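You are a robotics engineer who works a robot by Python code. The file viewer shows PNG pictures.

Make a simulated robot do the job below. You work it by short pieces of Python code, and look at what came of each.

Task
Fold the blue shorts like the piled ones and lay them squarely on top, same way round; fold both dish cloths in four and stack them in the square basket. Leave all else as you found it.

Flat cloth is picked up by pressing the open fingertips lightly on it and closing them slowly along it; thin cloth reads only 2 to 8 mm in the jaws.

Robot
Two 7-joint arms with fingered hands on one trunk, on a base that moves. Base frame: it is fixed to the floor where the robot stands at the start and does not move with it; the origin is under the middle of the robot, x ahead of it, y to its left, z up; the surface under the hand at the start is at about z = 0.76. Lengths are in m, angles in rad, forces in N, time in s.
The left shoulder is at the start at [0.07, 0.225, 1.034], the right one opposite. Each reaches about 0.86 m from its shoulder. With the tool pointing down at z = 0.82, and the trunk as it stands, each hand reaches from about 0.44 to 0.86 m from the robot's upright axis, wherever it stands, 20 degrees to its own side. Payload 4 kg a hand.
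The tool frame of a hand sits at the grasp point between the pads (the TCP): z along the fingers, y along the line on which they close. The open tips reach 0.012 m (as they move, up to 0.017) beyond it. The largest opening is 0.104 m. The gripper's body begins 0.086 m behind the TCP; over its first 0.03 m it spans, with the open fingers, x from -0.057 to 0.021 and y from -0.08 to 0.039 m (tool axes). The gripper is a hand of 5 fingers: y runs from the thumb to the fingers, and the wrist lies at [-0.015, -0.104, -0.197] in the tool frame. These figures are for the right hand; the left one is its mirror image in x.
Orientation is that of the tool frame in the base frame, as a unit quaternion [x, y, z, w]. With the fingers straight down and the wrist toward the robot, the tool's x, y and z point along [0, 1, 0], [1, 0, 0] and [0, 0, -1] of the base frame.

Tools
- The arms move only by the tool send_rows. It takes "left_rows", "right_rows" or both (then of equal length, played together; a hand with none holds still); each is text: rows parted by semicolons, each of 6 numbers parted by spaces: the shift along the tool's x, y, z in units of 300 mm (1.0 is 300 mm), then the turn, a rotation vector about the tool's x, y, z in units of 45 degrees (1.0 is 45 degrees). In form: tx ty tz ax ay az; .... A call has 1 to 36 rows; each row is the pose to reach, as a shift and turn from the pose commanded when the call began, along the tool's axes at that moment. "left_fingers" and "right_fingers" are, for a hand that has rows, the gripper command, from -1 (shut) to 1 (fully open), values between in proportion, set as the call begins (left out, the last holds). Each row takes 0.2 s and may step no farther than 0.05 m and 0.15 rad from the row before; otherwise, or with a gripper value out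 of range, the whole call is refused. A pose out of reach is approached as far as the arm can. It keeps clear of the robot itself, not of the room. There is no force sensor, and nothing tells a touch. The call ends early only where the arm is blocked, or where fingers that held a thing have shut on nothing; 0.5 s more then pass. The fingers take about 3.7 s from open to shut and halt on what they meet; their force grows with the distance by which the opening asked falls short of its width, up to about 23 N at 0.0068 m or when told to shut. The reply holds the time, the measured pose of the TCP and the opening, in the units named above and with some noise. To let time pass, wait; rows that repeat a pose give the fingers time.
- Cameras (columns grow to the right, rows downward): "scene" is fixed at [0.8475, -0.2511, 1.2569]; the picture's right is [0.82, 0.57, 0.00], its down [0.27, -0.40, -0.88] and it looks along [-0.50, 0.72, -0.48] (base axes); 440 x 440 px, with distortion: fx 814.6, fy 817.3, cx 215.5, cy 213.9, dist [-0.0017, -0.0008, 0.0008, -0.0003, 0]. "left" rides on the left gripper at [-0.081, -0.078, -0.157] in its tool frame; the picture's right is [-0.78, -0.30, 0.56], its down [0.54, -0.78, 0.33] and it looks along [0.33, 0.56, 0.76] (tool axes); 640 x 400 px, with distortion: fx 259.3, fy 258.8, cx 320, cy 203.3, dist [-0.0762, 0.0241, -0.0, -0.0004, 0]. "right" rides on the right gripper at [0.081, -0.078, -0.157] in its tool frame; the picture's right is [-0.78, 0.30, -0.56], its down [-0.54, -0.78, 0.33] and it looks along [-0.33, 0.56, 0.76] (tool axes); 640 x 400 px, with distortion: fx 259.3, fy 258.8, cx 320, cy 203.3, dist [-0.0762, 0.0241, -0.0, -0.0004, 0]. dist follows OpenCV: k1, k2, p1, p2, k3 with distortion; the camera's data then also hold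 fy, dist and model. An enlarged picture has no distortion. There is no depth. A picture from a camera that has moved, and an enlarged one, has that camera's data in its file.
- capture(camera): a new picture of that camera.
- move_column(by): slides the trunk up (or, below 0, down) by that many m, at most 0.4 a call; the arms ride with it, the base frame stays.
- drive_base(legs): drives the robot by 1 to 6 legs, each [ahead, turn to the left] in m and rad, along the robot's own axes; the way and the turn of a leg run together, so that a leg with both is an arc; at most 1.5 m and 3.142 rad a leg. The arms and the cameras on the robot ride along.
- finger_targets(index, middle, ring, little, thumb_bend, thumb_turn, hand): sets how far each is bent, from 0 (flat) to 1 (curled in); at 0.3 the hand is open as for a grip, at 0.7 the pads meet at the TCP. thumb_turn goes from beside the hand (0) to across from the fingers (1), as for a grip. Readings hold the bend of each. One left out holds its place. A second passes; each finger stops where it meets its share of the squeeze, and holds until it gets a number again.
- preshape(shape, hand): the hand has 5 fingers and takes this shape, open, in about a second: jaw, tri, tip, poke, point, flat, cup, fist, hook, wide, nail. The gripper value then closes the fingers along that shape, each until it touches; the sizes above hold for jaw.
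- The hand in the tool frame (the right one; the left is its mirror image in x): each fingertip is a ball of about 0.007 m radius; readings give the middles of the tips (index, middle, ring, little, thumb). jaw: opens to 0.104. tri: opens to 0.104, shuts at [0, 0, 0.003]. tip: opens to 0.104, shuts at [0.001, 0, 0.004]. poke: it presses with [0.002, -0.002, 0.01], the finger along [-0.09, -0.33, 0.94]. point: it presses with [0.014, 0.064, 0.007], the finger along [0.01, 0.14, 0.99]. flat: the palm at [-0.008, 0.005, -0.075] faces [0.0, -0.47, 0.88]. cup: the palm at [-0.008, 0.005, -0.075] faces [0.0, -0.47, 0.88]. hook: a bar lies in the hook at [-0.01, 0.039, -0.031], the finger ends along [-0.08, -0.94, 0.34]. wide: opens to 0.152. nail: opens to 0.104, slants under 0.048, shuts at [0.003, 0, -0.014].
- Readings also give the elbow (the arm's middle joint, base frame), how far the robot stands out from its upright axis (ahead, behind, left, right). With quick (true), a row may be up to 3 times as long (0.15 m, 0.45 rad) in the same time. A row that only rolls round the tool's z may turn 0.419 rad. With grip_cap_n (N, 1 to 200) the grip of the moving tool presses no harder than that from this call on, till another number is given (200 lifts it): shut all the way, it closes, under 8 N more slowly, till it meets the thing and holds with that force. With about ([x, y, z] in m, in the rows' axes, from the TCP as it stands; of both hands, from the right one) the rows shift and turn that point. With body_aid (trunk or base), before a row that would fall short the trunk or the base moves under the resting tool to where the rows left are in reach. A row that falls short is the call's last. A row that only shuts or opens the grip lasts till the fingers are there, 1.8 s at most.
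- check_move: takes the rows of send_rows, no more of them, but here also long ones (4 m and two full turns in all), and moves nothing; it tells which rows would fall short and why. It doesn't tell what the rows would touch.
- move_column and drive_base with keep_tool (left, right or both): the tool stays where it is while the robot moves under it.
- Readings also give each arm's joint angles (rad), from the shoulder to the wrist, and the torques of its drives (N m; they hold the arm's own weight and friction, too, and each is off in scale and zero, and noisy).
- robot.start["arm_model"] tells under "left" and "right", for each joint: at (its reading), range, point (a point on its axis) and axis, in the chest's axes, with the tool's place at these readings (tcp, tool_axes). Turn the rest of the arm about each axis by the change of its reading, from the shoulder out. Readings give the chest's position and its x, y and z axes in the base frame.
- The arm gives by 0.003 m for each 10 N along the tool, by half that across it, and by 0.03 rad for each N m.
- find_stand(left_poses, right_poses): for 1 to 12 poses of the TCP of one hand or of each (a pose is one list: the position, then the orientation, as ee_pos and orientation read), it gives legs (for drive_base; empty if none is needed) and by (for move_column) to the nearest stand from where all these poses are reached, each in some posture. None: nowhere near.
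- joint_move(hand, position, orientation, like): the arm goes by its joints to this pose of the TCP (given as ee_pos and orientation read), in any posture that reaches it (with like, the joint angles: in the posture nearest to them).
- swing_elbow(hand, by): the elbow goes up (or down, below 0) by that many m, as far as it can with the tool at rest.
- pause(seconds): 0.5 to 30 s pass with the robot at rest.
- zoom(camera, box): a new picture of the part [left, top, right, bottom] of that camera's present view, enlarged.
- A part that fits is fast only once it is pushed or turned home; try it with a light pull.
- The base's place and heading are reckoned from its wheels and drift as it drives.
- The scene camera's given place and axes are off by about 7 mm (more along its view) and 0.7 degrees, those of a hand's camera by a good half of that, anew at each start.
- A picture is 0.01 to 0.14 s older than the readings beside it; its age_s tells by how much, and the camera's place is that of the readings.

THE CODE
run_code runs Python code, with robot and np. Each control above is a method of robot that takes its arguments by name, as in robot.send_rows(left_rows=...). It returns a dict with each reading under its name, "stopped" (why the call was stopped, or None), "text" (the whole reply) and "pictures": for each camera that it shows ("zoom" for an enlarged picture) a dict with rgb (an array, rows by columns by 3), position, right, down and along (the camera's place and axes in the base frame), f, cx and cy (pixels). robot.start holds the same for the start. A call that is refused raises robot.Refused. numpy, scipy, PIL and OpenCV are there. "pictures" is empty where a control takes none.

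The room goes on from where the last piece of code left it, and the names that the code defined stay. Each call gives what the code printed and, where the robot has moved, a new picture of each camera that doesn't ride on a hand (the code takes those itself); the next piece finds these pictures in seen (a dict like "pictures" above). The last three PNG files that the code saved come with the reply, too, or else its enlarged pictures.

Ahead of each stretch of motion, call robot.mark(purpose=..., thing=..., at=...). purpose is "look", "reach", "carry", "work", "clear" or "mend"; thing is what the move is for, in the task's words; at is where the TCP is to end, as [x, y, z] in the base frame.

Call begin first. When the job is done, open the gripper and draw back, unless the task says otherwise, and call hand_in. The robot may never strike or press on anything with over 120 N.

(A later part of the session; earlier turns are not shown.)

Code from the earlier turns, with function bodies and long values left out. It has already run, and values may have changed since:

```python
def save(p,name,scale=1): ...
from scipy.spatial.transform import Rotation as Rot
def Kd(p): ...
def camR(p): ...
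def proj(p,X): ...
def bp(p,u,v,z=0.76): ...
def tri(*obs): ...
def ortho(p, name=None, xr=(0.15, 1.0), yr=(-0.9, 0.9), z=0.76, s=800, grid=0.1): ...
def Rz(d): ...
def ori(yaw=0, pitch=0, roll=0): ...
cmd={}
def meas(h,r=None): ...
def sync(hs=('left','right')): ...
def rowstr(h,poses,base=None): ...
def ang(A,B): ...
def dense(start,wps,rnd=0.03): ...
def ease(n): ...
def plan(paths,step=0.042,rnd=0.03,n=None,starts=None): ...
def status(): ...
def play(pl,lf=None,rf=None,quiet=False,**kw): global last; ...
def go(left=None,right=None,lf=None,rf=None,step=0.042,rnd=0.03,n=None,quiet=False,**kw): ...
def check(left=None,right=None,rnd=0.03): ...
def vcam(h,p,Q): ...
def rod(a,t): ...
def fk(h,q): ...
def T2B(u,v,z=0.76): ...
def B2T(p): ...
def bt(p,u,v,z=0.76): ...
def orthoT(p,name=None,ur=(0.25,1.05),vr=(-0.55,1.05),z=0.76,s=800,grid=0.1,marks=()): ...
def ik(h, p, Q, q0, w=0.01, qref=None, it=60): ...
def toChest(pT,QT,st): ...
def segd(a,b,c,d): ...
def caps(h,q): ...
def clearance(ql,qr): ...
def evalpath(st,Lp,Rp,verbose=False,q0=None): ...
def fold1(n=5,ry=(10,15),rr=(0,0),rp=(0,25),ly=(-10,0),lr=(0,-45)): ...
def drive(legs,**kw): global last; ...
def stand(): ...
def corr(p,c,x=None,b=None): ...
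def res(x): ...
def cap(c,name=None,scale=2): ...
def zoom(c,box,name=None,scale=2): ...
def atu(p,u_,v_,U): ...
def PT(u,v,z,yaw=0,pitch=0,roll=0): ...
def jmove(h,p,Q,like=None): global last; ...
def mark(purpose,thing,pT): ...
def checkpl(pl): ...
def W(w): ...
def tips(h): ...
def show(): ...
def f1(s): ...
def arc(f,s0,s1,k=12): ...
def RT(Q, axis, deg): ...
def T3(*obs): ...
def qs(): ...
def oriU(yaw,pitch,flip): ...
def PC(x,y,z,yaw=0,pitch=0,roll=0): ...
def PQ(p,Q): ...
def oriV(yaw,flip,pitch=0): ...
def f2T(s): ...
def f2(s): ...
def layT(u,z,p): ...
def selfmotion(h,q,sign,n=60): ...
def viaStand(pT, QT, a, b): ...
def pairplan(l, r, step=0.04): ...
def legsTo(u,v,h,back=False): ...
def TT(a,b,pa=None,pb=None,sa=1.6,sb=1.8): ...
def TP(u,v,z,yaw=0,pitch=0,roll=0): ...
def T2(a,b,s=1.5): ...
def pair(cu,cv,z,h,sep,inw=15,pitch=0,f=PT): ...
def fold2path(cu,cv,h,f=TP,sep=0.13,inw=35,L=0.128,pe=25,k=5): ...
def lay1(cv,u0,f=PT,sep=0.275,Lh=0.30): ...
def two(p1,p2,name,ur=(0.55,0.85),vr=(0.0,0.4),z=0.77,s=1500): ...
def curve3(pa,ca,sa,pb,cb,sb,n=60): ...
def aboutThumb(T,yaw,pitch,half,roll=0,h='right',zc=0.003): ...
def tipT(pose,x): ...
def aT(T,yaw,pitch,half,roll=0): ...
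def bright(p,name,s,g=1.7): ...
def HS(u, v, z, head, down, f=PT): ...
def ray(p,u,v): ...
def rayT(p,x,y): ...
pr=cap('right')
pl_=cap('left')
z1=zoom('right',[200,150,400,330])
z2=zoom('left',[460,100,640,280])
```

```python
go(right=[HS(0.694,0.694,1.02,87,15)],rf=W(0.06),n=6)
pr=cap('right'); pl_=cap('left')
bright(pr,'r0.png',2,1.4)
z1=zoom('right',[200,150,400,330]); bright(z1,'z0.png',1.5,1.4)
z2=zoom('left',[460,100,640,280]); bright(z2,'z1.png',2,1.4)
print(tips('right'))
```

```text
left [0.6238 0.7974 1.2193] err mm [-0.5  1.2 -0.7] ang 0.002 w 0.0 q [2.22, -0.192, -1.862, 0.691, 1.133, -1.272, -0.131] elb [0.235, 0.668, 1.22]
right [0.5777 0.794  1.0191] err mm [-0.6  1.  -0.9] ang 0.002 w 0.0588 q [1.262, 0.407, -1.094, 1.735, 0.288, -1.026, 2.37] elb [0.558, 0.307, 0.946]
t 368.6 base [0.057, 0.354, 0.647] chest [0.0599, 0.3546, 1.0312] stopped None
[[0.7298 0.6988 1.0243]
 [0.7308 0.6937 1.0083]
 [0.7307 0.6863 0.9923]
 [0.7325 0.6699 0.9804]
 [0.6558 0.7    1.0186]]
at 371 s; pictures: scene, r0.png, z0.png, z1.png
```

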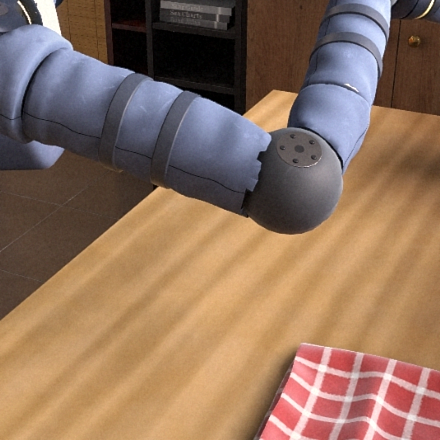

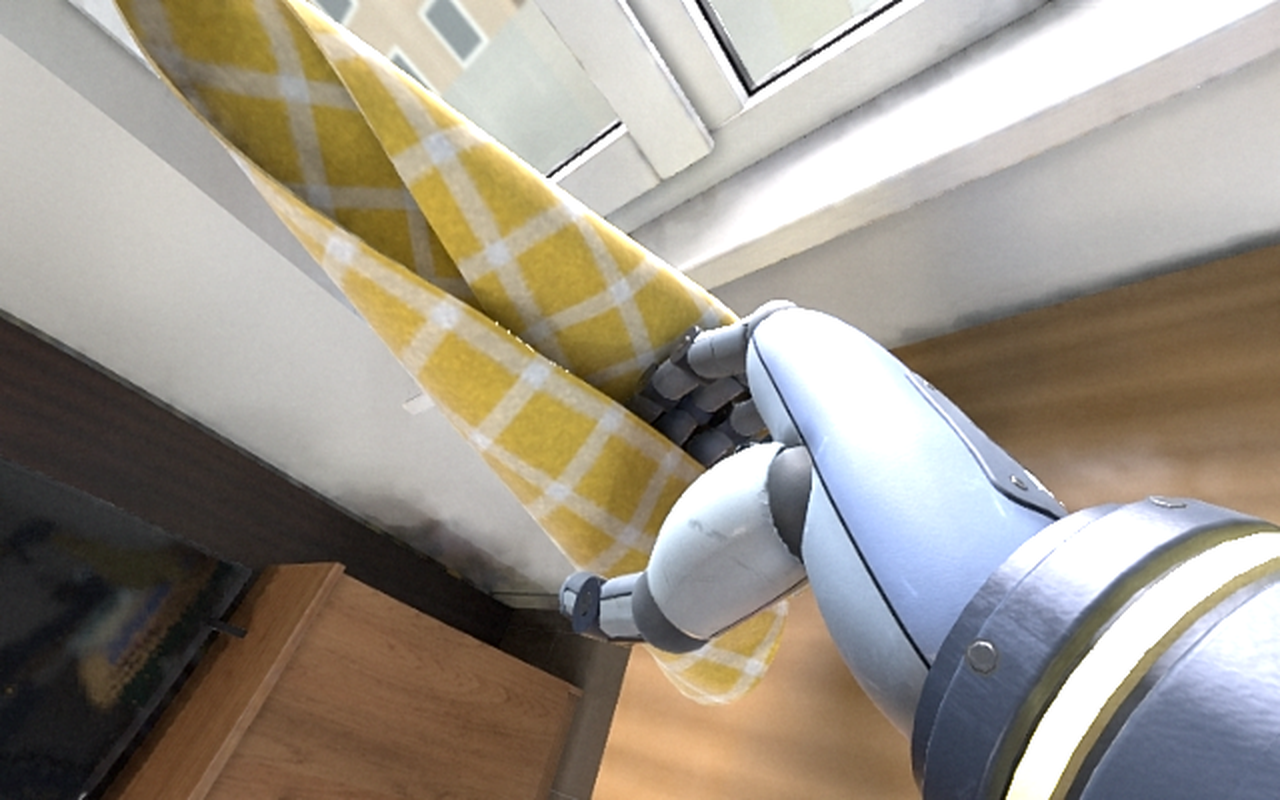

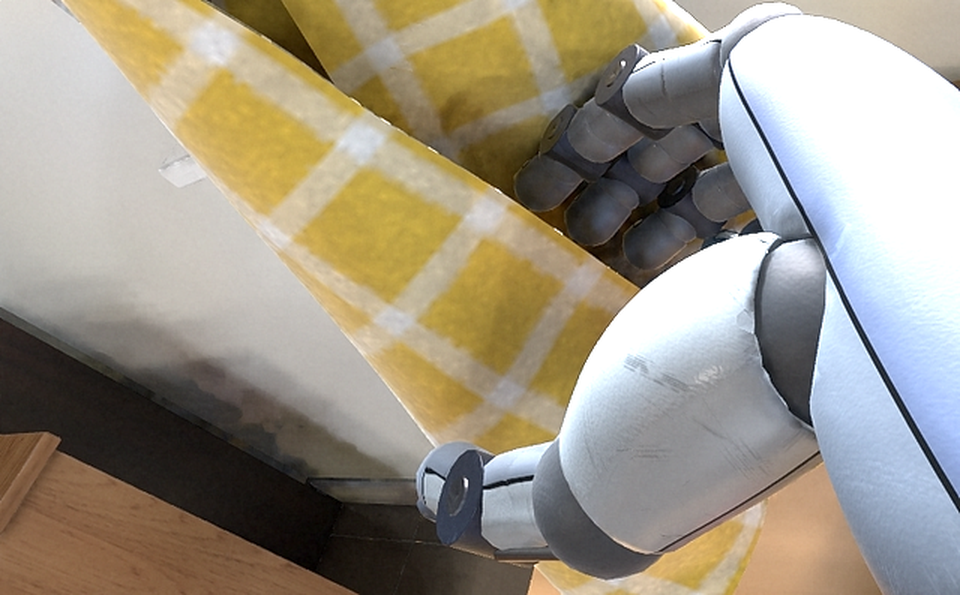

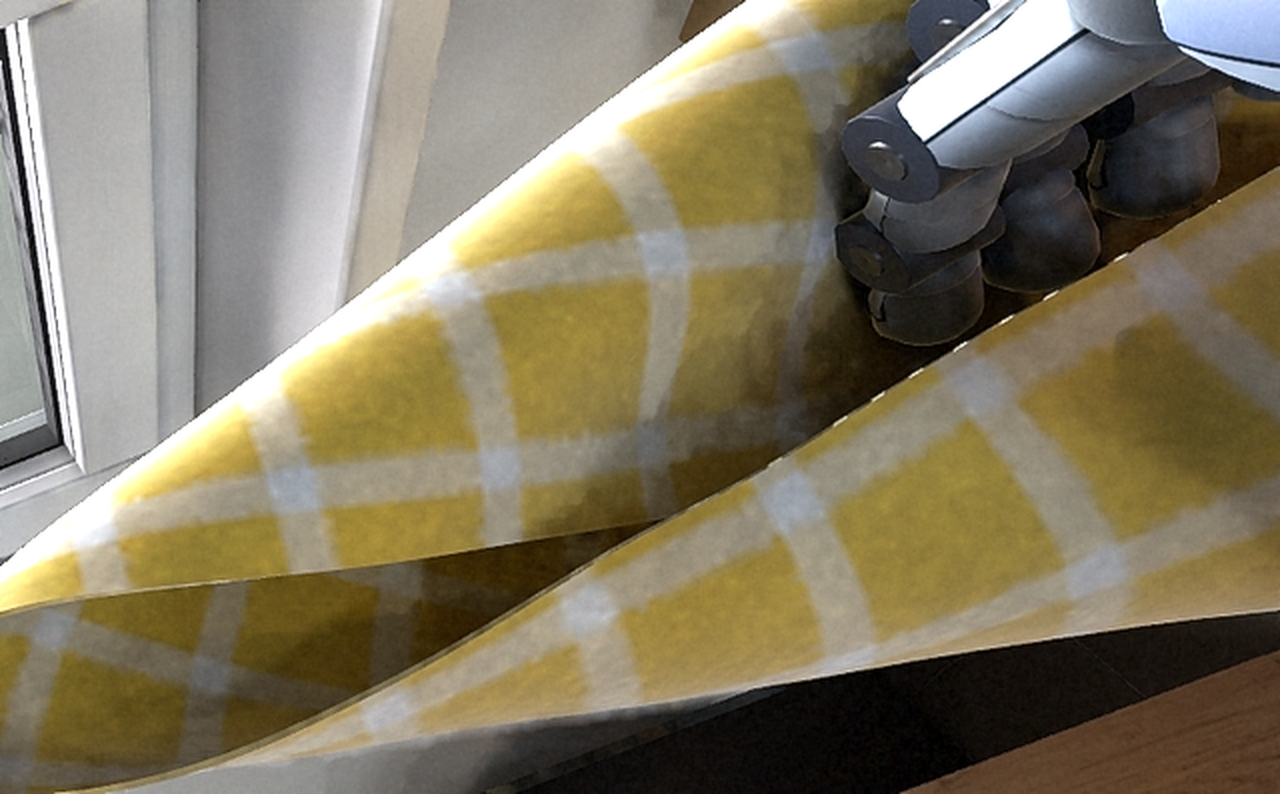

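```python
for a,b in [((213,42),(587,607)),((358,140),(792,498)),((483,215),(982,385)),((585,280),(1163,283)),((372,117),(778,462)),((500,192),(957,350)),((600,258),(1140,248)),((390,320),(1098,572)),((503,392),(1275,500))]:
    print(a,b,T3((z1,a[0]/1.5,a[1]/1.5),(z2,b[0]/2,b[1]/2)))
print('tip',T3((z1,540/1.5,185/1.5),(z2,928/2,300/2)))
```

```text
(213, 42) (587, 607) (array([0.6991, 0.6987, 1.1074]), np.float64(0.0039))
(358, 140) (792, 498) (array([0.7011, 0.6936, 1.0753]), np.float64(0.0049))
(483, 215) (982, 385) (array([0.7067, 0.692 , 1.0413]), np.float64(0.0048))
(585, 280) (1163, 283) (array([0.7133, 0.6938, 1.004 ]), np.float64(0.0039))
(372, 117) (778, 462) (array([0.7049, 0.6891, 1.0766]), np.float64(0.0055))
(500, 192) (957, 350) (array([0.7124, 0.6893, 1.0413]), np.float64(0.0047))
(600, 258) (1140, 248) (array([0.7183, 0.6897, 1.0052]), np.float64(0.0038))
(390, 320) (1098, 572) (array([0.6777, 0.6997, 1.0477]), np.float64(0.0052))
(503, 392) (1275, 500) (array([0.6831, 0.7113, 1.0053]), np.float64(0.0022))
tip (array([0.727 , 0.6965, 1.027 ]), np.float64(0.0029))
at 371 s; pictures: none, as the robot has not moved
```

```python
go(right=[HS(0.694,0.711,1.02,87,15)],step=0.012,quiet=True)
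go(right=[HS(0.692,0.712,1.012,87,15)],rf=W(0.016),n=8)
pr=cap('right'); pl_=cap('left')
bright(pr,'r0.png',2,1.4)
z1=zoom('right',[200,150,400,330]); bright(z1,'z0.png',1.5,1.4)
z2=zoom('left',[460,100,640,280]); bright(z2,'z1.png',2,1.4)
print(tips('right'))
```

```text
left [0.6238 0.7974 1.2193] err mm [-0.5  1.2 -0.7] ang 0.002 w 0.0 q [2.22, -0.192, -1.862, 0.688, 1.133, -1.272, -0.133] elb [0.235, 0.667, 1.22]
right [0.5731 0.8117 1.0122] err mm [-0.4  1.2  0.2] ang 0.002 w 0.0092 q [1.265, 0.358, -1.115, 1.682, 0.26, -1.012, 2.386] elb [0.553, 0.323, 0.945]
t 375.5 base [0.057, 0.354, 0.647] chest [0.0598, 0.3546, 1.0308] stopped None
[[0.7009 0.7173 1.0177]
 [0.7033 0.7135 1.0007]
 [0.6962 0.7065 0.9847]
 [0.6975 0.6891 0.9742]
 [0.6789 0.7175 1.011 ]]
at 378 s; pictures: scene, r0.png, z0.png, z1.png
```

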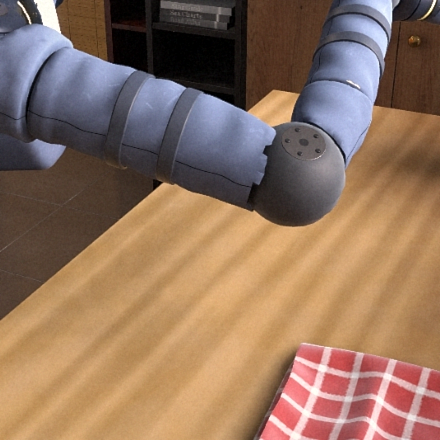

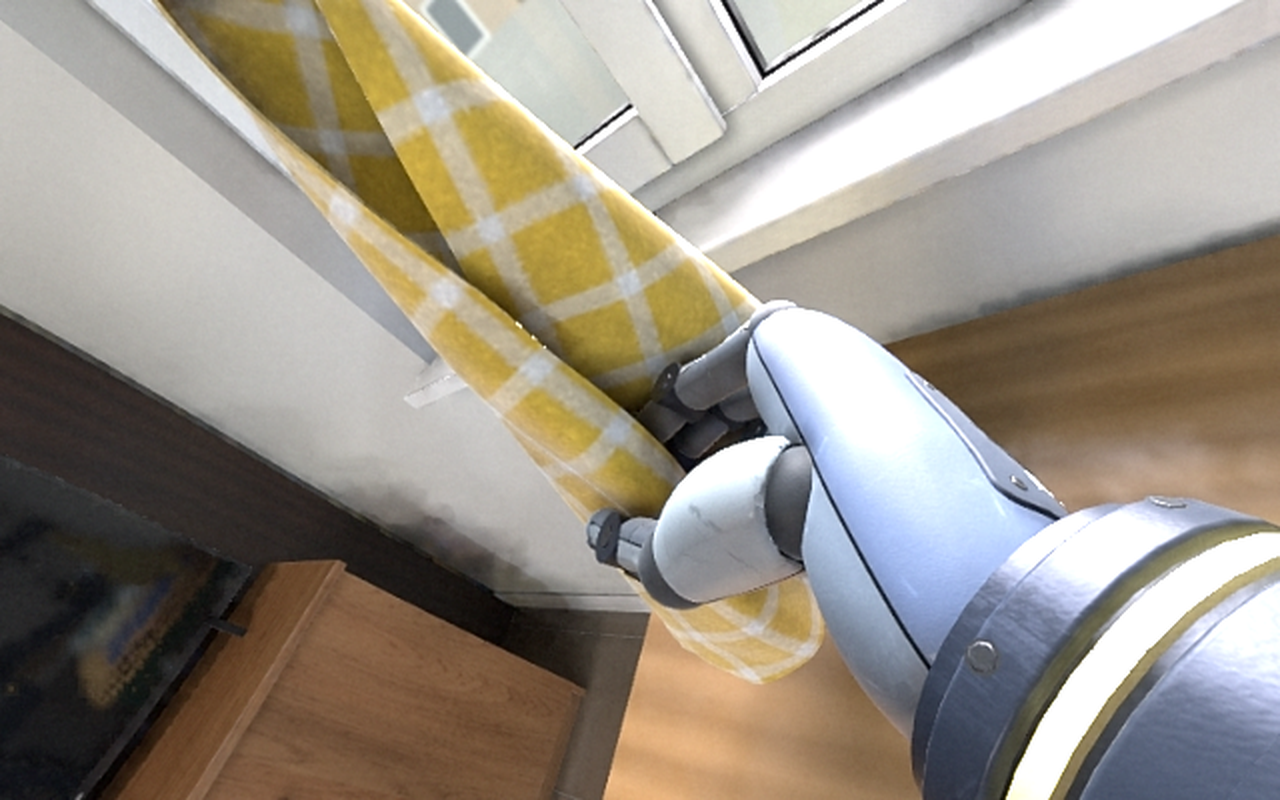

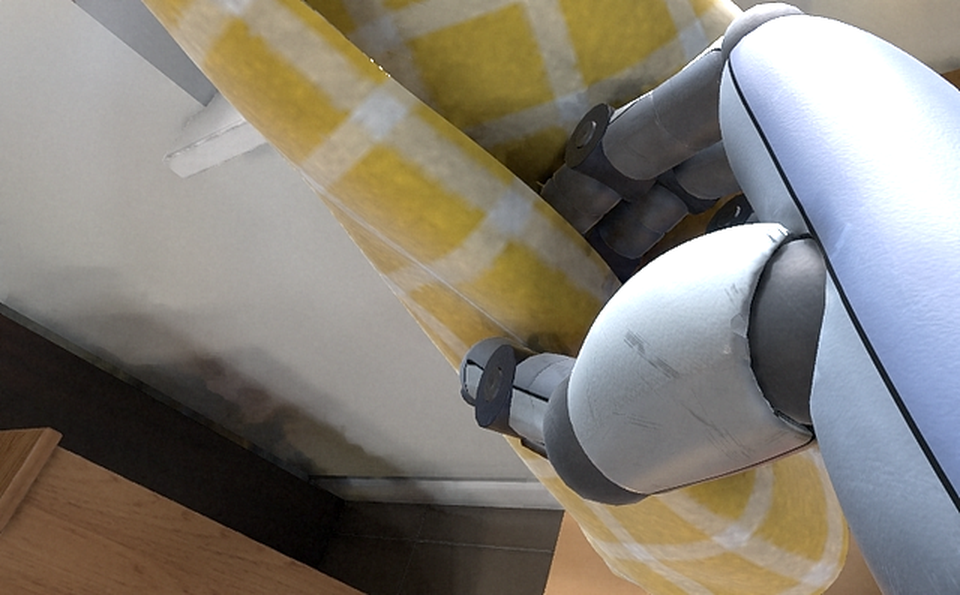

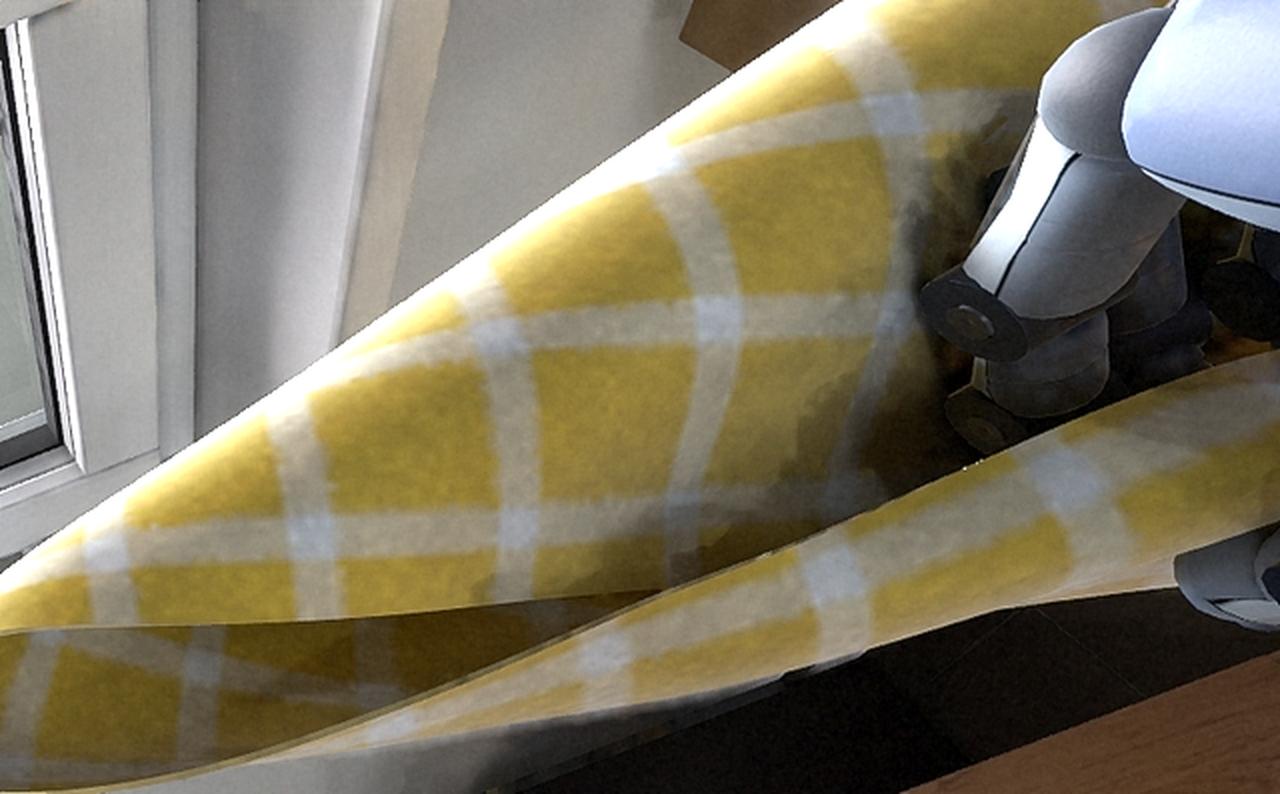

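```python
for a,b in [((377,113),(833,572)),((510,215),(1070,478)),((400,85),(815,537)),((535,195),(1040,437))]:
    print(a,b,T3((z1,a[0]/1.5,a[1]/1.5),(z2,b[0]/2,b[1]/2)))
for dn in (15,25,35):
    c=check(right=[HS(0.688,0.70,0.97,87,(15+dn)/2),HS(0.686,0.69,0.945,87,dn)])
    print(dn,c['text'][:200] if isinstance(c,dict) else c)
```

```text
(377, 113) (833, 572) (array([0.6908, 0.6935, 1.0777]), np.float64(0.0027))
(510, 215) (1070, 478) (array([0.6901, 0.6885, 1.0464]), np.float64(0.0028))
(400, 85) (815, 537) (array([0.6952, 0.6894, 1.0785]), np.float64(0.0025))
(535, 195) (1040, 437) (array([0.6971, 0.6881, 1.0433]), np.float64(0.0022))
every row is in reach
right fingertips at the last pose, as now bent (base frame): [[0.579, 0.794, 0.95], [0.58, 0.79, 0.933], [0.576, 0.783, 0.918], [0.58, 0.766, 0.906], [0.557, 0.79, 0.944]]
15 every row is in reach
right fingertips at the last pose, as now bent (base frame): [[0.579, 0.794, 0.95], [0.58, 0.79, 0.933], [0.576, 0.783, 0.918], [0.58, 0.766, 0.906], [0.557, 0.79, 0.944]]
every row is in reach
right fingertips at the last pose, as now bent (base frame): [[0.579, 0.795, 0.949], [0.581, 0.788, 0.933], [0.577, 0.778, 0.919], [0.58, 0.76, 0.911], [0.557, 0.79, 0.944]]
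25 every row is in reach
right fingertips at the last pose, as now bent (base frame): [[0.579, 0.795, 0.949], [0.581, 0.788, 0.933], [0.577, 0.778, 0.919], [0.58, 0.76, 0.911], [0.557, 0.79, 0.944]]
every row is in reach
right fingertips at the last pose, as now bent (base frame): [[0.579, 0.795, 0.948], [0.581, 0.786, 0.934], [0.577, 0.774, 0.921], [0.581, 0.755, 0.917], [0.557, 0.79, 0.943]]
35 every row is in reach
right fingertips at the last pose, as now bent (base frame): [[0.579, 0.795, 0.948], [0.581, 0.786, 0.934], [0.577, 0.774, 0.921], [0.581, 0.755, 0.917], [0.557, 0.79, 0.943]]
at 378 s; pictures: scene
```

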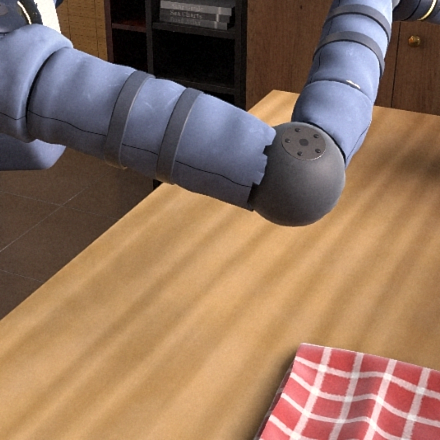

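```python
mark('reach','yellow dish cloth',(0.688,0.698,0.935))
go(right=[HS(0.689,0.702,0.95,87,15)],step=0.02)
pr=cap('right'); pl_=cap('left')
bright(pr,'r0.png',2,1.4)
z1=zoom('right',[200,150,400,330]); bright(z1,'z0.png',1.5,1.4)
z2=zoom('left',[460,100,640,280]); bright(z2,'z1.png',2,1.4)
print(tips('right'))
```

```text
left [0.6237 0.7975 1.2193] err mm [-0.6  1.3 -0.7] ang 0.002 w 0.0 q [2.22, -0.192, -1.862, 0.689, 1.133, -1.272, -0.133] elb [0.235, 0.667, 1.22]
right [0.5712 0.8013 0.9494] err mm [-0.9  1.2 -0.6] ang 0.003 w 0.009 q [1.131, 0.394, -1.141, 1.717, 0.119, -0.951, 2.449] elb [0.545, 0.303, 0.906]
t 380.0 base [0.057, 0.354, 0.647] chest [0.0598, 0.3547, 1.0311] stopped None
[[0.6974 0.7073 0.9549]
 [0.6983 0.7032 0.9377]
 [0.6927 0.6966 0.9219]
 [0.6939 0.6791 0.9114]
 [0.6754 0.7075 0.9483]]
at 381 s; pictures: scene, r0.png, z0.png, z1.png
```

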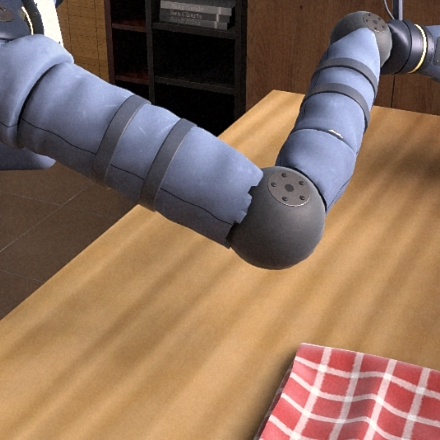

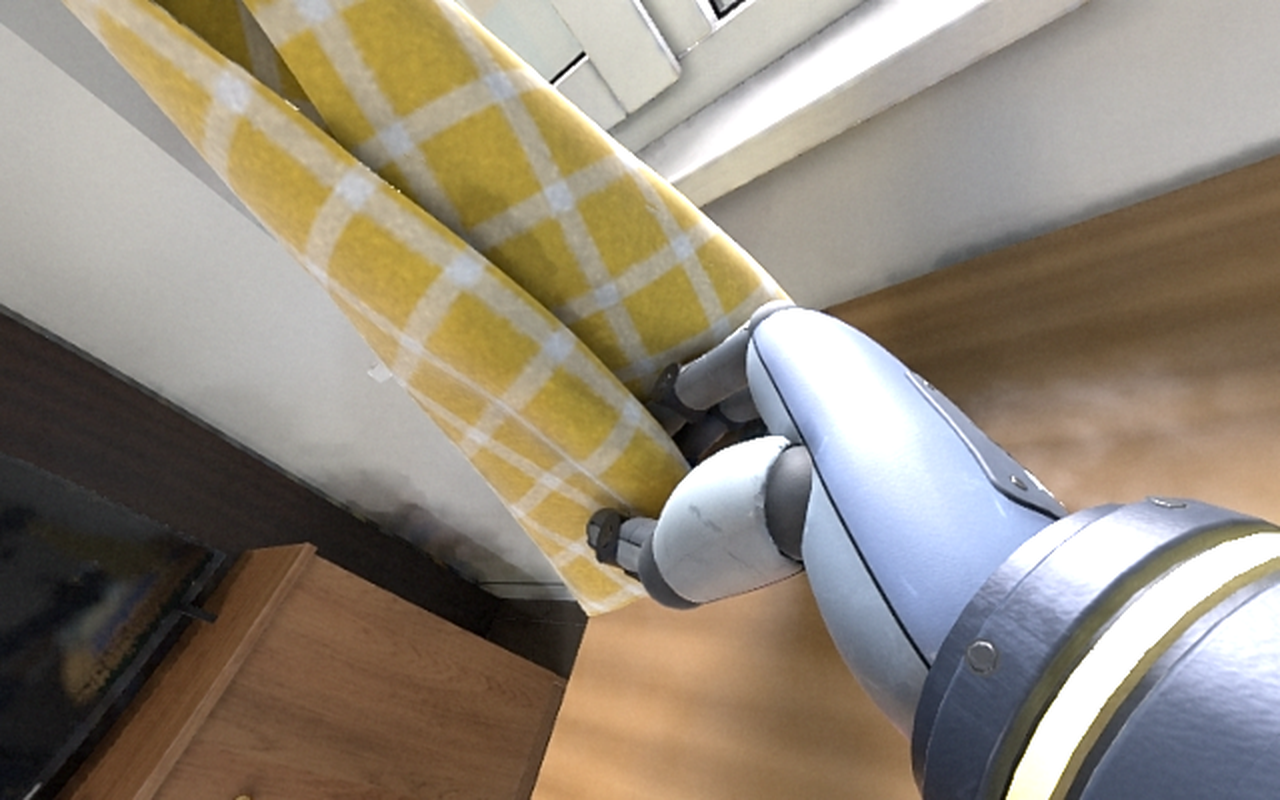

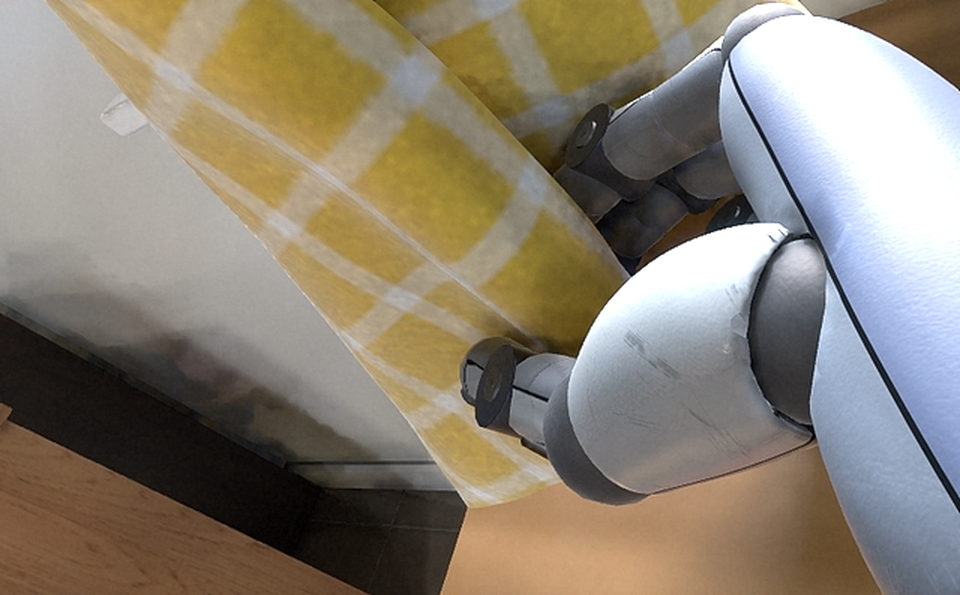

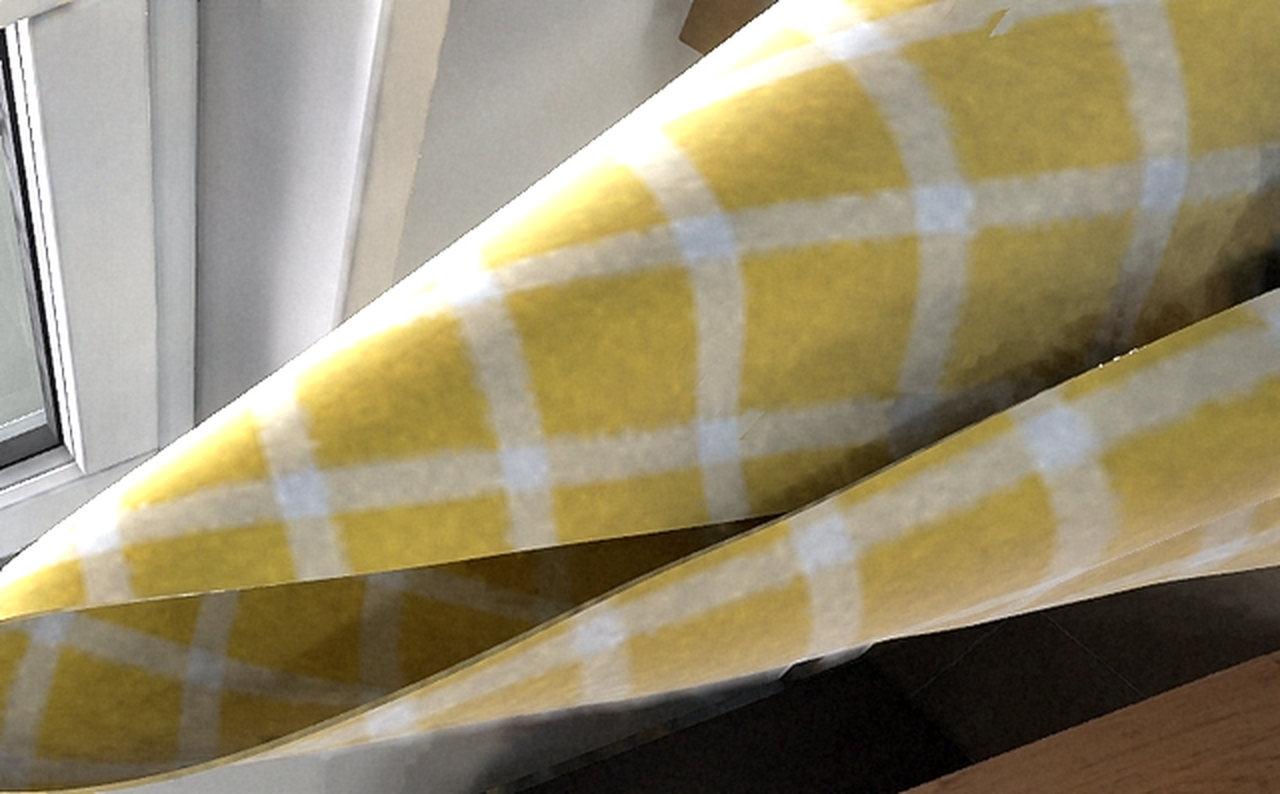

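```python
go(right=[HS(0.688,0.676,0.936,87,15)],rf=W(0.018),step=0.012)
pr=cap('right'); pl_=cap('left')
bright(pr,'r0.png',2,1.4)
z1=zoom('right',[200,150,400,330]); bright(z1,'z0.png',1.5,1.4)
print(tips('right'))
ps=cap('scene')
```

```text
left [0.6238 0.7974 1.2194] err mm [-0.5  1.2 -0.6] ang 0.002 w 0.0 q [2.22, -0.192, -1.862, 0.689, 1.133, -1.272, -0.133] elb [0.235, 0.667, 1.22]
right [0.5747 0.7753 0.9352] err mm [-0.4  1.  -0.8] ang 0.002 w 0.0177 q [1.091, 0.473, -1.147, 1.796, 0.099, -0.941, 2.473] elb [0.549, 0.275, 0.899]
t 381.9 base [0.057, 0.354, 0.647] chest [0.0599, 0.3546, 1.031] stopped None
[[0.7041 0.6813 0.9395]
 [0.7038 0.6772 0.9236]
 [0.7028 0.6702 0.9078]
 [0.7038 0.6529 0.8959]
 [0.6711 0.6813 0.934 ]]
at 383 s; pictures: scene, r0.png, z0.png
```

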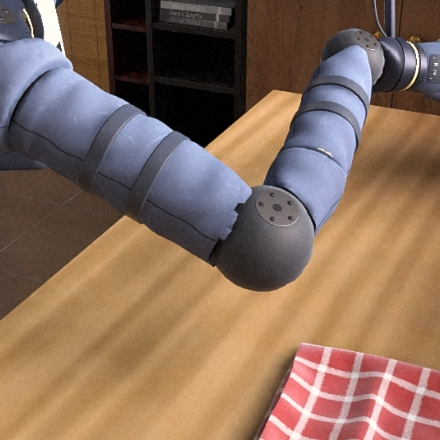

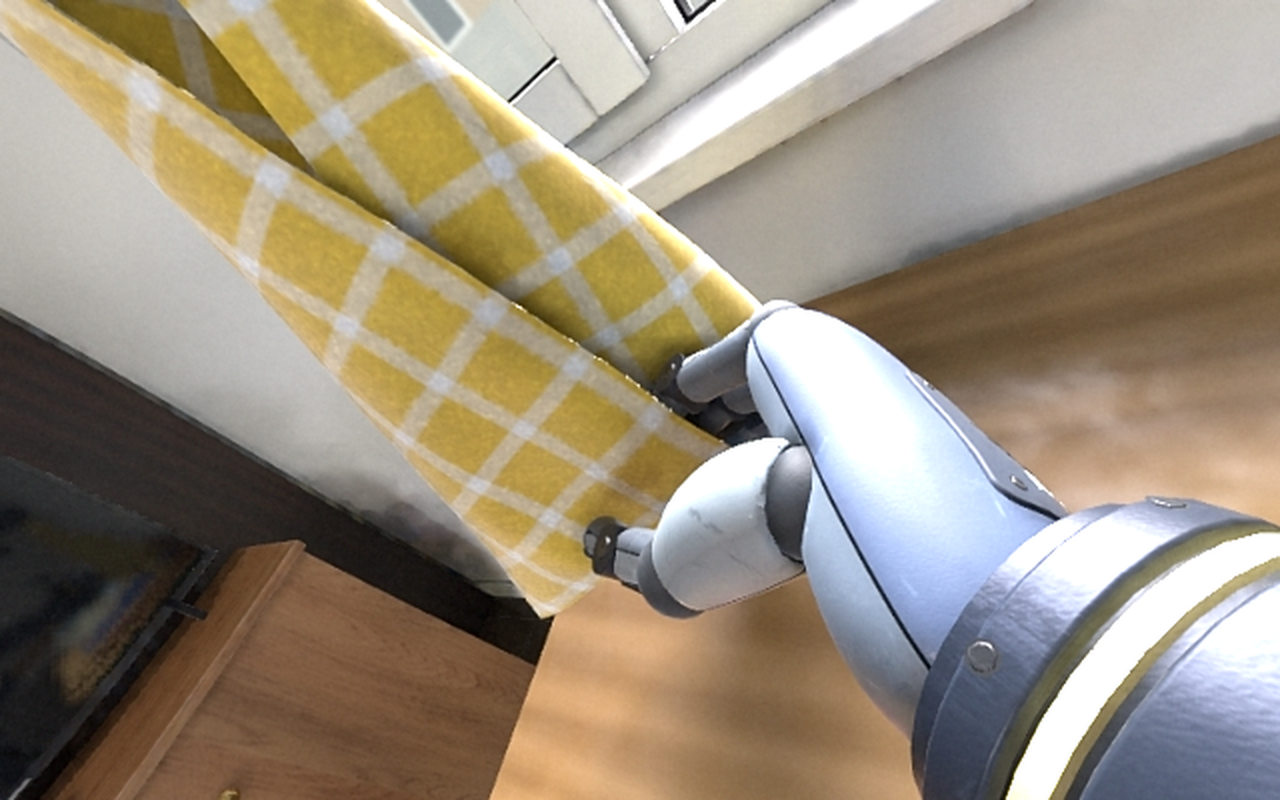

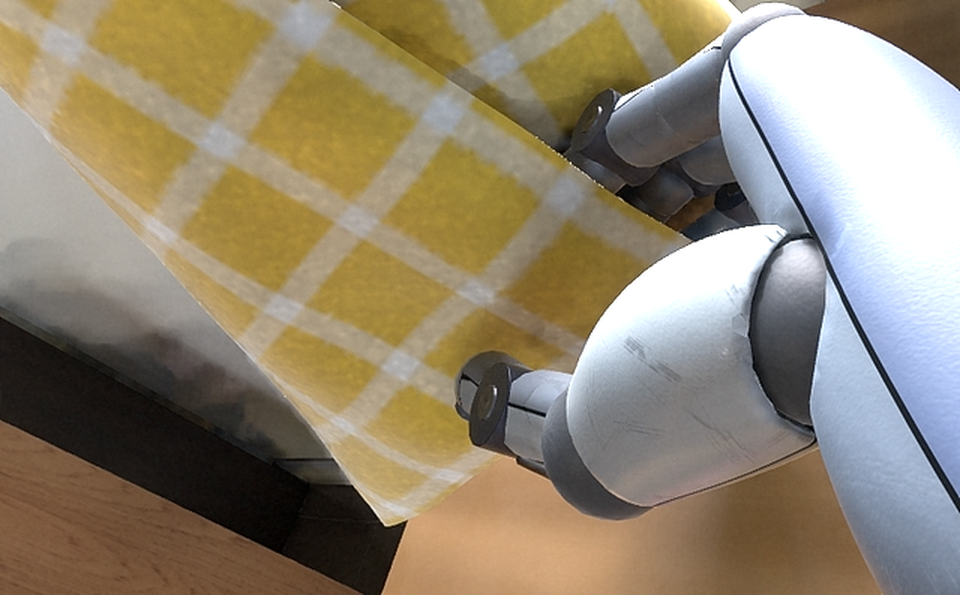

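```python
import cv2
from scipy.optimize import least_squares
def fitgrid(pic,obs,sc,d=0.032,X0=None):
    # obs: (i,j,px,py); returns origin, ei, ej in table frame
    o=B2T(pic['position']); D=np.array([rayT(pic,x/sc,y/sc)[1] if isinstance(rayT(pic,x/sc,y/sc),tuple) else rayT(pic,x/sc,y/sc) for _,_,x,y in obs]); D=D/np.linalg.norm(D,axis=1)[:,None]
    G=np.array([[i*d,j*d,0] for i,j,_,_ in obs])
    def res(x):
        P=G@Rot.from_rotvec(x[3:]).as_matrix().T+x[:3]-o
        return (P/np.linalg.norm(P,axis=1)[:,None]-D).ravel()
    R0=np.stack([[0,0,-1],[-0.6,0.8,0],np.cross([0,0,-1],[-0.6,0.8,0])],1)
    s=least_squares(res,np.r_[X0,Rot.from_matrix(R0).as_rotvec()])
    return s.x[:3],Rot.from_rotvec(s.x[3:]).as_matrix(),np.abs(s.fun).max()
obs=[(0,0,305,22),(1,0,443,110),(2,0,566,190),(0,1,220,140),(1,1,357,218),(2,1,478,292),(1,2,283,308),(2,2,402,365)]
O,R_,e=fitgrid(z1,obs,1.5,X0=(0.70,0.67,1.0)); print(O,R_.T.round(2),e)
for i in range(4): print(i,(O+R_[:,0]*0.032*i).round(4))
tp=B2T(meas('right')[0]) if isinstance(meas('right'),tuple) else None
print('TCP in grid',(R_.T@(tp-O)).round(4))
for t in tips('right'): print((R_.T@(t-O)).round(4))
```

```text
[0.7026 0.6754 1.017 ] [[ 0.03 -0.25 -0.97]
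 [-0.46  0.86 -0.24]
 [ 0.89  0.45 -0.09]] 0.006111411476684592
0 [0.7026 0.6754 1.017 ]
1 [0.7036 0.6673 0.9861]
2 [0.7045 0.6593 0.9551]
3 [0.7055 0.6512 0.9241]
TCP in grid [ 0.0783  0.0276 -0.0052]
[0.0735 0.0228 0.0108]
[0.0899 0.0232 0.0102]
[0.1069 0.0213 0.0076]
[0.1229 0.0089 0.0018]
[ 0.0779  0.0391 -0.018 ]
at 383 s; pictures: none, as the robot has not moved
```

```python
go(right=[HS(0.692,0.658,0.933,87,15)],step=0.012)
pr=cap('right')
bright(pr,'r0.png',2,1.4)
z1=zoom('right',[200,150,400,330]); bright(z1,'z0.png',1.5,1.4)
print(tips('right'))
```

```text
left [0.6237 0.7976 1.2193] err mm [-0.6  1.4 -0.7] ang 0.002 w 0.0 q [2.22, -0.192, -1.862, 0.689, 1.133, -1.272, -0.133] elb [0.235, 0.667, 1.22]
right [0.5812 0.7584 0.9325] err mm [-0.7  1.3 -0.5] ang 0.003 w 0.0177 q [1.07, 0.525, -1.131, 1.836, 0.108, -0.925, 2.468] elb [0.551, 0.257, 0.897]
t 384.3 base [0.057, 0.354, 0.647] chest [0.0598, 0.3548, 1.031] stopped None
[[0.7079 0.6636 0.9368]
 [0.7075 0.6595 0.9209]
 [0.7065 0.6525 0.9051]
 [0.7089 0.6354 0.8937]
 [0.6749 0.6635 0.9313]]
at 386 s; pictures: scene, r0.png, z0.png
```

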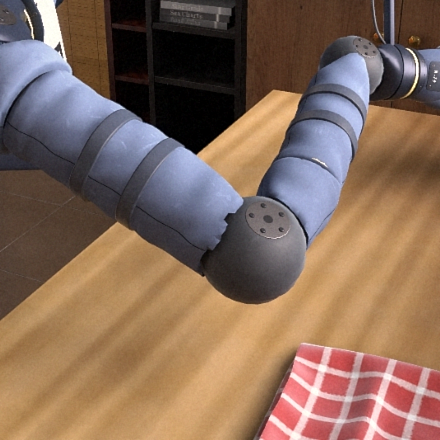

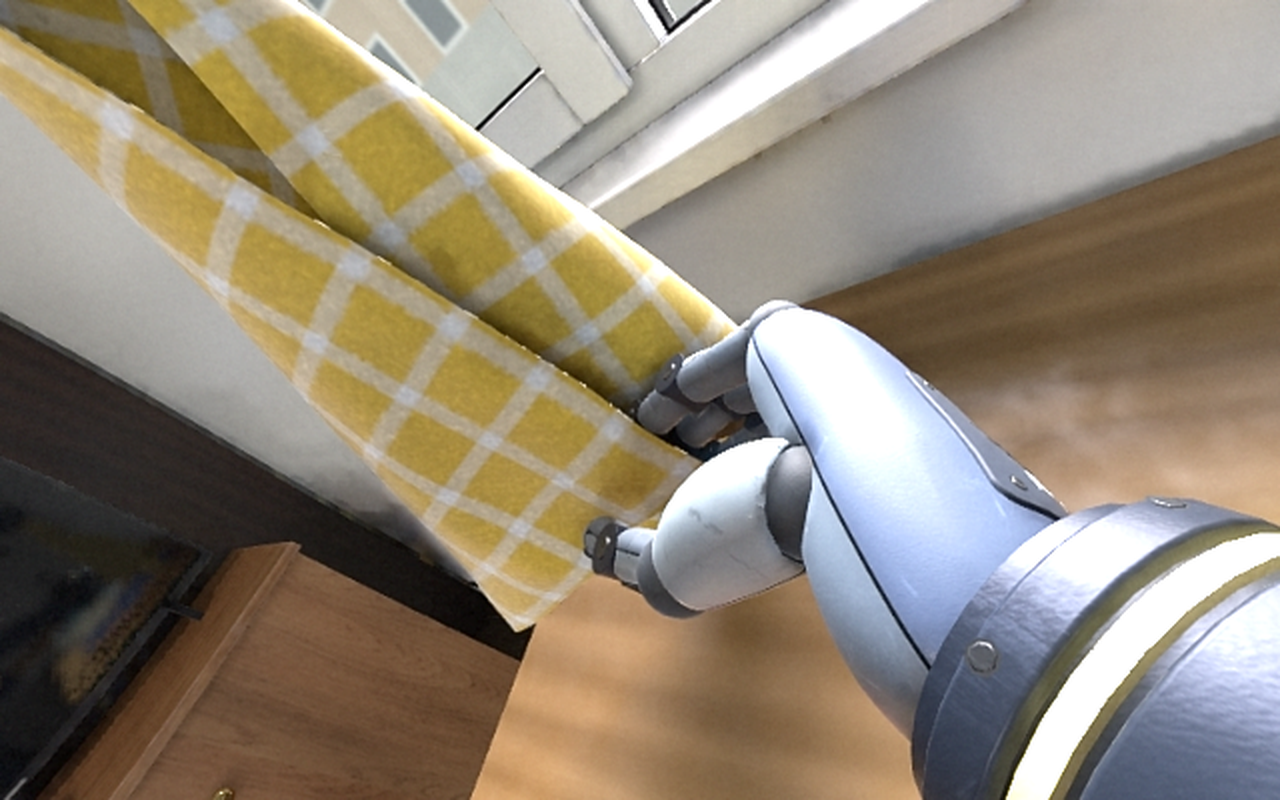

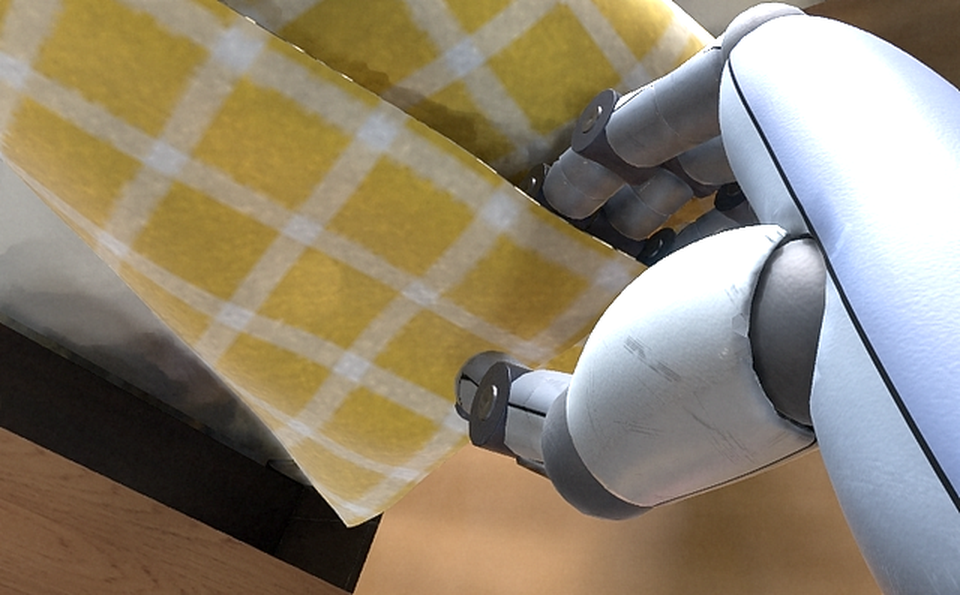

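```python
obs=[(0,0,237,48),(1,0,380,130),(2,0,502,208),(3,0,615,275),(0,1,165,158),(1,1,302,229),(2,1,420,293),(3,1,535,350),(1,2,232,316),(2,2,352,367)]
O,R_,e=fitgrid(z1,obs,1.5,X0=(0.70,0.67,1.0)); print(O,R_.T.round(2),e)
for i in range(4): print(i,(O+R_[:,0]*0.032*i).round(4))
tp=B2T(meas('right')[0])
print('TCP in grid',(R_.T@(tp-O)).round(4))
for t in tips('right'): print((R_.T@(t-O)).round(4))
```

```text
[0.7015 0.6704 1.0182] [[ 0.05 -0.25 -0.97]
 [-0.41  0.88 -0.25]
 [ 0.91  0.41 -0.06]] 0.004287690036296143
0 [0.7015 0.6704 1.0182]
1 [0.703  0.6624 0.9872]
2 [0.7046 0.6545 0.9563]
3 [0.7061 0.6465 0.9253]
TCP in grid [ 0.0852  0.0155 -0.0085]
[0.0808 0.0115 0.0079]
[0.0971 0.0119 0.0069]
[0.1141 0.0101 0.004 ]
[ 0.1295 -0.0031 -0.0001]
[ 0.0844  0.0262 -0.0219]
at 386 s; pictures: none, as the robot has not moved
```

```python
go(right=[cmd['right']],rf=-1,n=1,grip_cap_n=10)
pr=cap('right'); bright(pr,'r0.png',2,1.4); show()
for h in ('left','right'): print([ (j['range']) for j in robot.start['arm_model'][h]['joints']] if 'joints' in robot.start['arm_model'][h] else robot.start['arm_model'][h])
```

```text
left [0.6238 0.7974 1.2193] err mm [-0.5  1.2 -0.7] ang 0.002 w 0.0 q [2.22, -0.192, -1.862, 0.689, 1.133, -1.272, -0.133] elb [0.235, 0.667, 1.22]
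right [0.5813 0.7585 0.9324] err mm [-0.6  1.4 -0.6] ang 0.002 w 0.0 q [1.07, 0.525, -1.131, 1.834, 0.108, -0.925, 2.468] elb [0.551, 0.257, 0.897]
t 388.1 base [0.057, 0.354, 0.647] chest [0.0598, 0.3546, 1.031] stopped None
left T [0.7397 0.6913 1.2193] w 0.0 bend [0.68, 0.71, 0.72, 0.72, 0.7, 1.0] tq [16.88, 5.26, 2.02, -4.02, -1.09, 0.27, 0.09]
   tips [[-0.0069, 0.0042, 0.0046], [0.0111, 0.0019, 0.0051], [0.0284, -0.001, 0.0009], [0.0426, 0.0019, -0.0119], [-0.0004, -0.0032, 0.004]]
   tipz [1.2042 1.2207 1.2383 1.2563 1.2104]
right T [0.6916 0.6594 0.9324] w 0.0 bend [0.69, 0.71, 0.72, 0.72, 0.7, 1.0] tq [21.91, -0.11, 7.98, 2.03, -0.74, 0.68, -0.07]
   tips [[0.0062, 0.0027, 0.0036], [-0.0109, 0.0025, 0.0046], [-0.0276, 0.0002, 0.0004], [-0.0423, 0.0018, -0.0116], [-0.0016, -0.0075, 0.0049]]
   tipz [0.9305 0.9137 0.8986 0.8876 0.9226]
{'at': [0.02321, 1.26257, 0.72518, 2.29092, 1.43204, -1.7928, 0.51051], 'range': [[-1.15192, 2.96706], [-0.40143, 2.56563], [-2.56563, 2.56563], [0.03491, 2.51327], [-2.86234, 2.86234], [-2.00713, 2.00713], [-3.00197, 3.00197]], 'point': [[0.0698, 0.1548, 0.0001], [0.0698, 0.2248, 0.0001], [0.0706, 0.3192, -0.0299], [0.0869, 0.5433, -0.0869], [0.1509, 0.5129, -0.0147], [0.2661, 0.4123, 0.1304], [0.2992, 0.4124, 0.0865]], 'axis': [[0.0, -1.0, -0.0002], [0.9997, 0.0, 0.0234], [-0.0071, -0.9529, 0.3031], [0.6798, -0.2269, -0.6974], [-0.5466, 0.4772, -0.6881], [-0.3902, -0.8722, -0.2949], [-0.6024, -0.0004, 0.7982]], 'slides': [False, False, False, False, False, False, False], 'tcp': [0.3707, 0.3974, -0.0668], 'tool_axes': [[0.0002, 1.0, 0.0006], [1.0, -0.0002, 0.0008], [0.0008, 0.0006, -1.0]]}
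{'at': [1.65335, 0.28379, -1.26397, 1.70082, -2.09579, 1.74952, -1.85808], 'range': [[-1.15192, 2.96706], [-0.40143, 2.56563], [-2.56563, 2.56563], [0.03491, 2.51327], [-2.86234, 2.86234], [-2.00713, 2.00713], [-3.00197, 3.00197]], 'point': [[0.0698, -0.1552, 0.0], [0.0698, -0.2252, 0.0], [0.1646, -0.2529, 0.0079], [0.3904, -0.2993, 0.0326], [0.4214, -0.2088, 0.0658], [0.4456, -0.0099, 0.1312], [0.4787, -0.0099, 0.0873]], 'axis': [[0.0, -1.0, -0.0002], [0.0826, 0.0002, -0.9966], [0.9567, -0.2799, 0.0792], [-0.163, -0.2902, 0.943], [0.115, 0.9437, 0.3103], [-0.7663, 0.283, -0.5768], [0.6016, 0.0009, -0.7988]], 'slides': [False, False, False, False, False, False, False], 'tcp': [0.55, 0.0053, -0.066], 'tool_axes': [[-0.0008, 1.0, 0.0005], [1.0, 0.0008, -0.0002], [-0.0002, 0.0005, -1.0]]}
at 388 s; pictures: scene, r0.png
```

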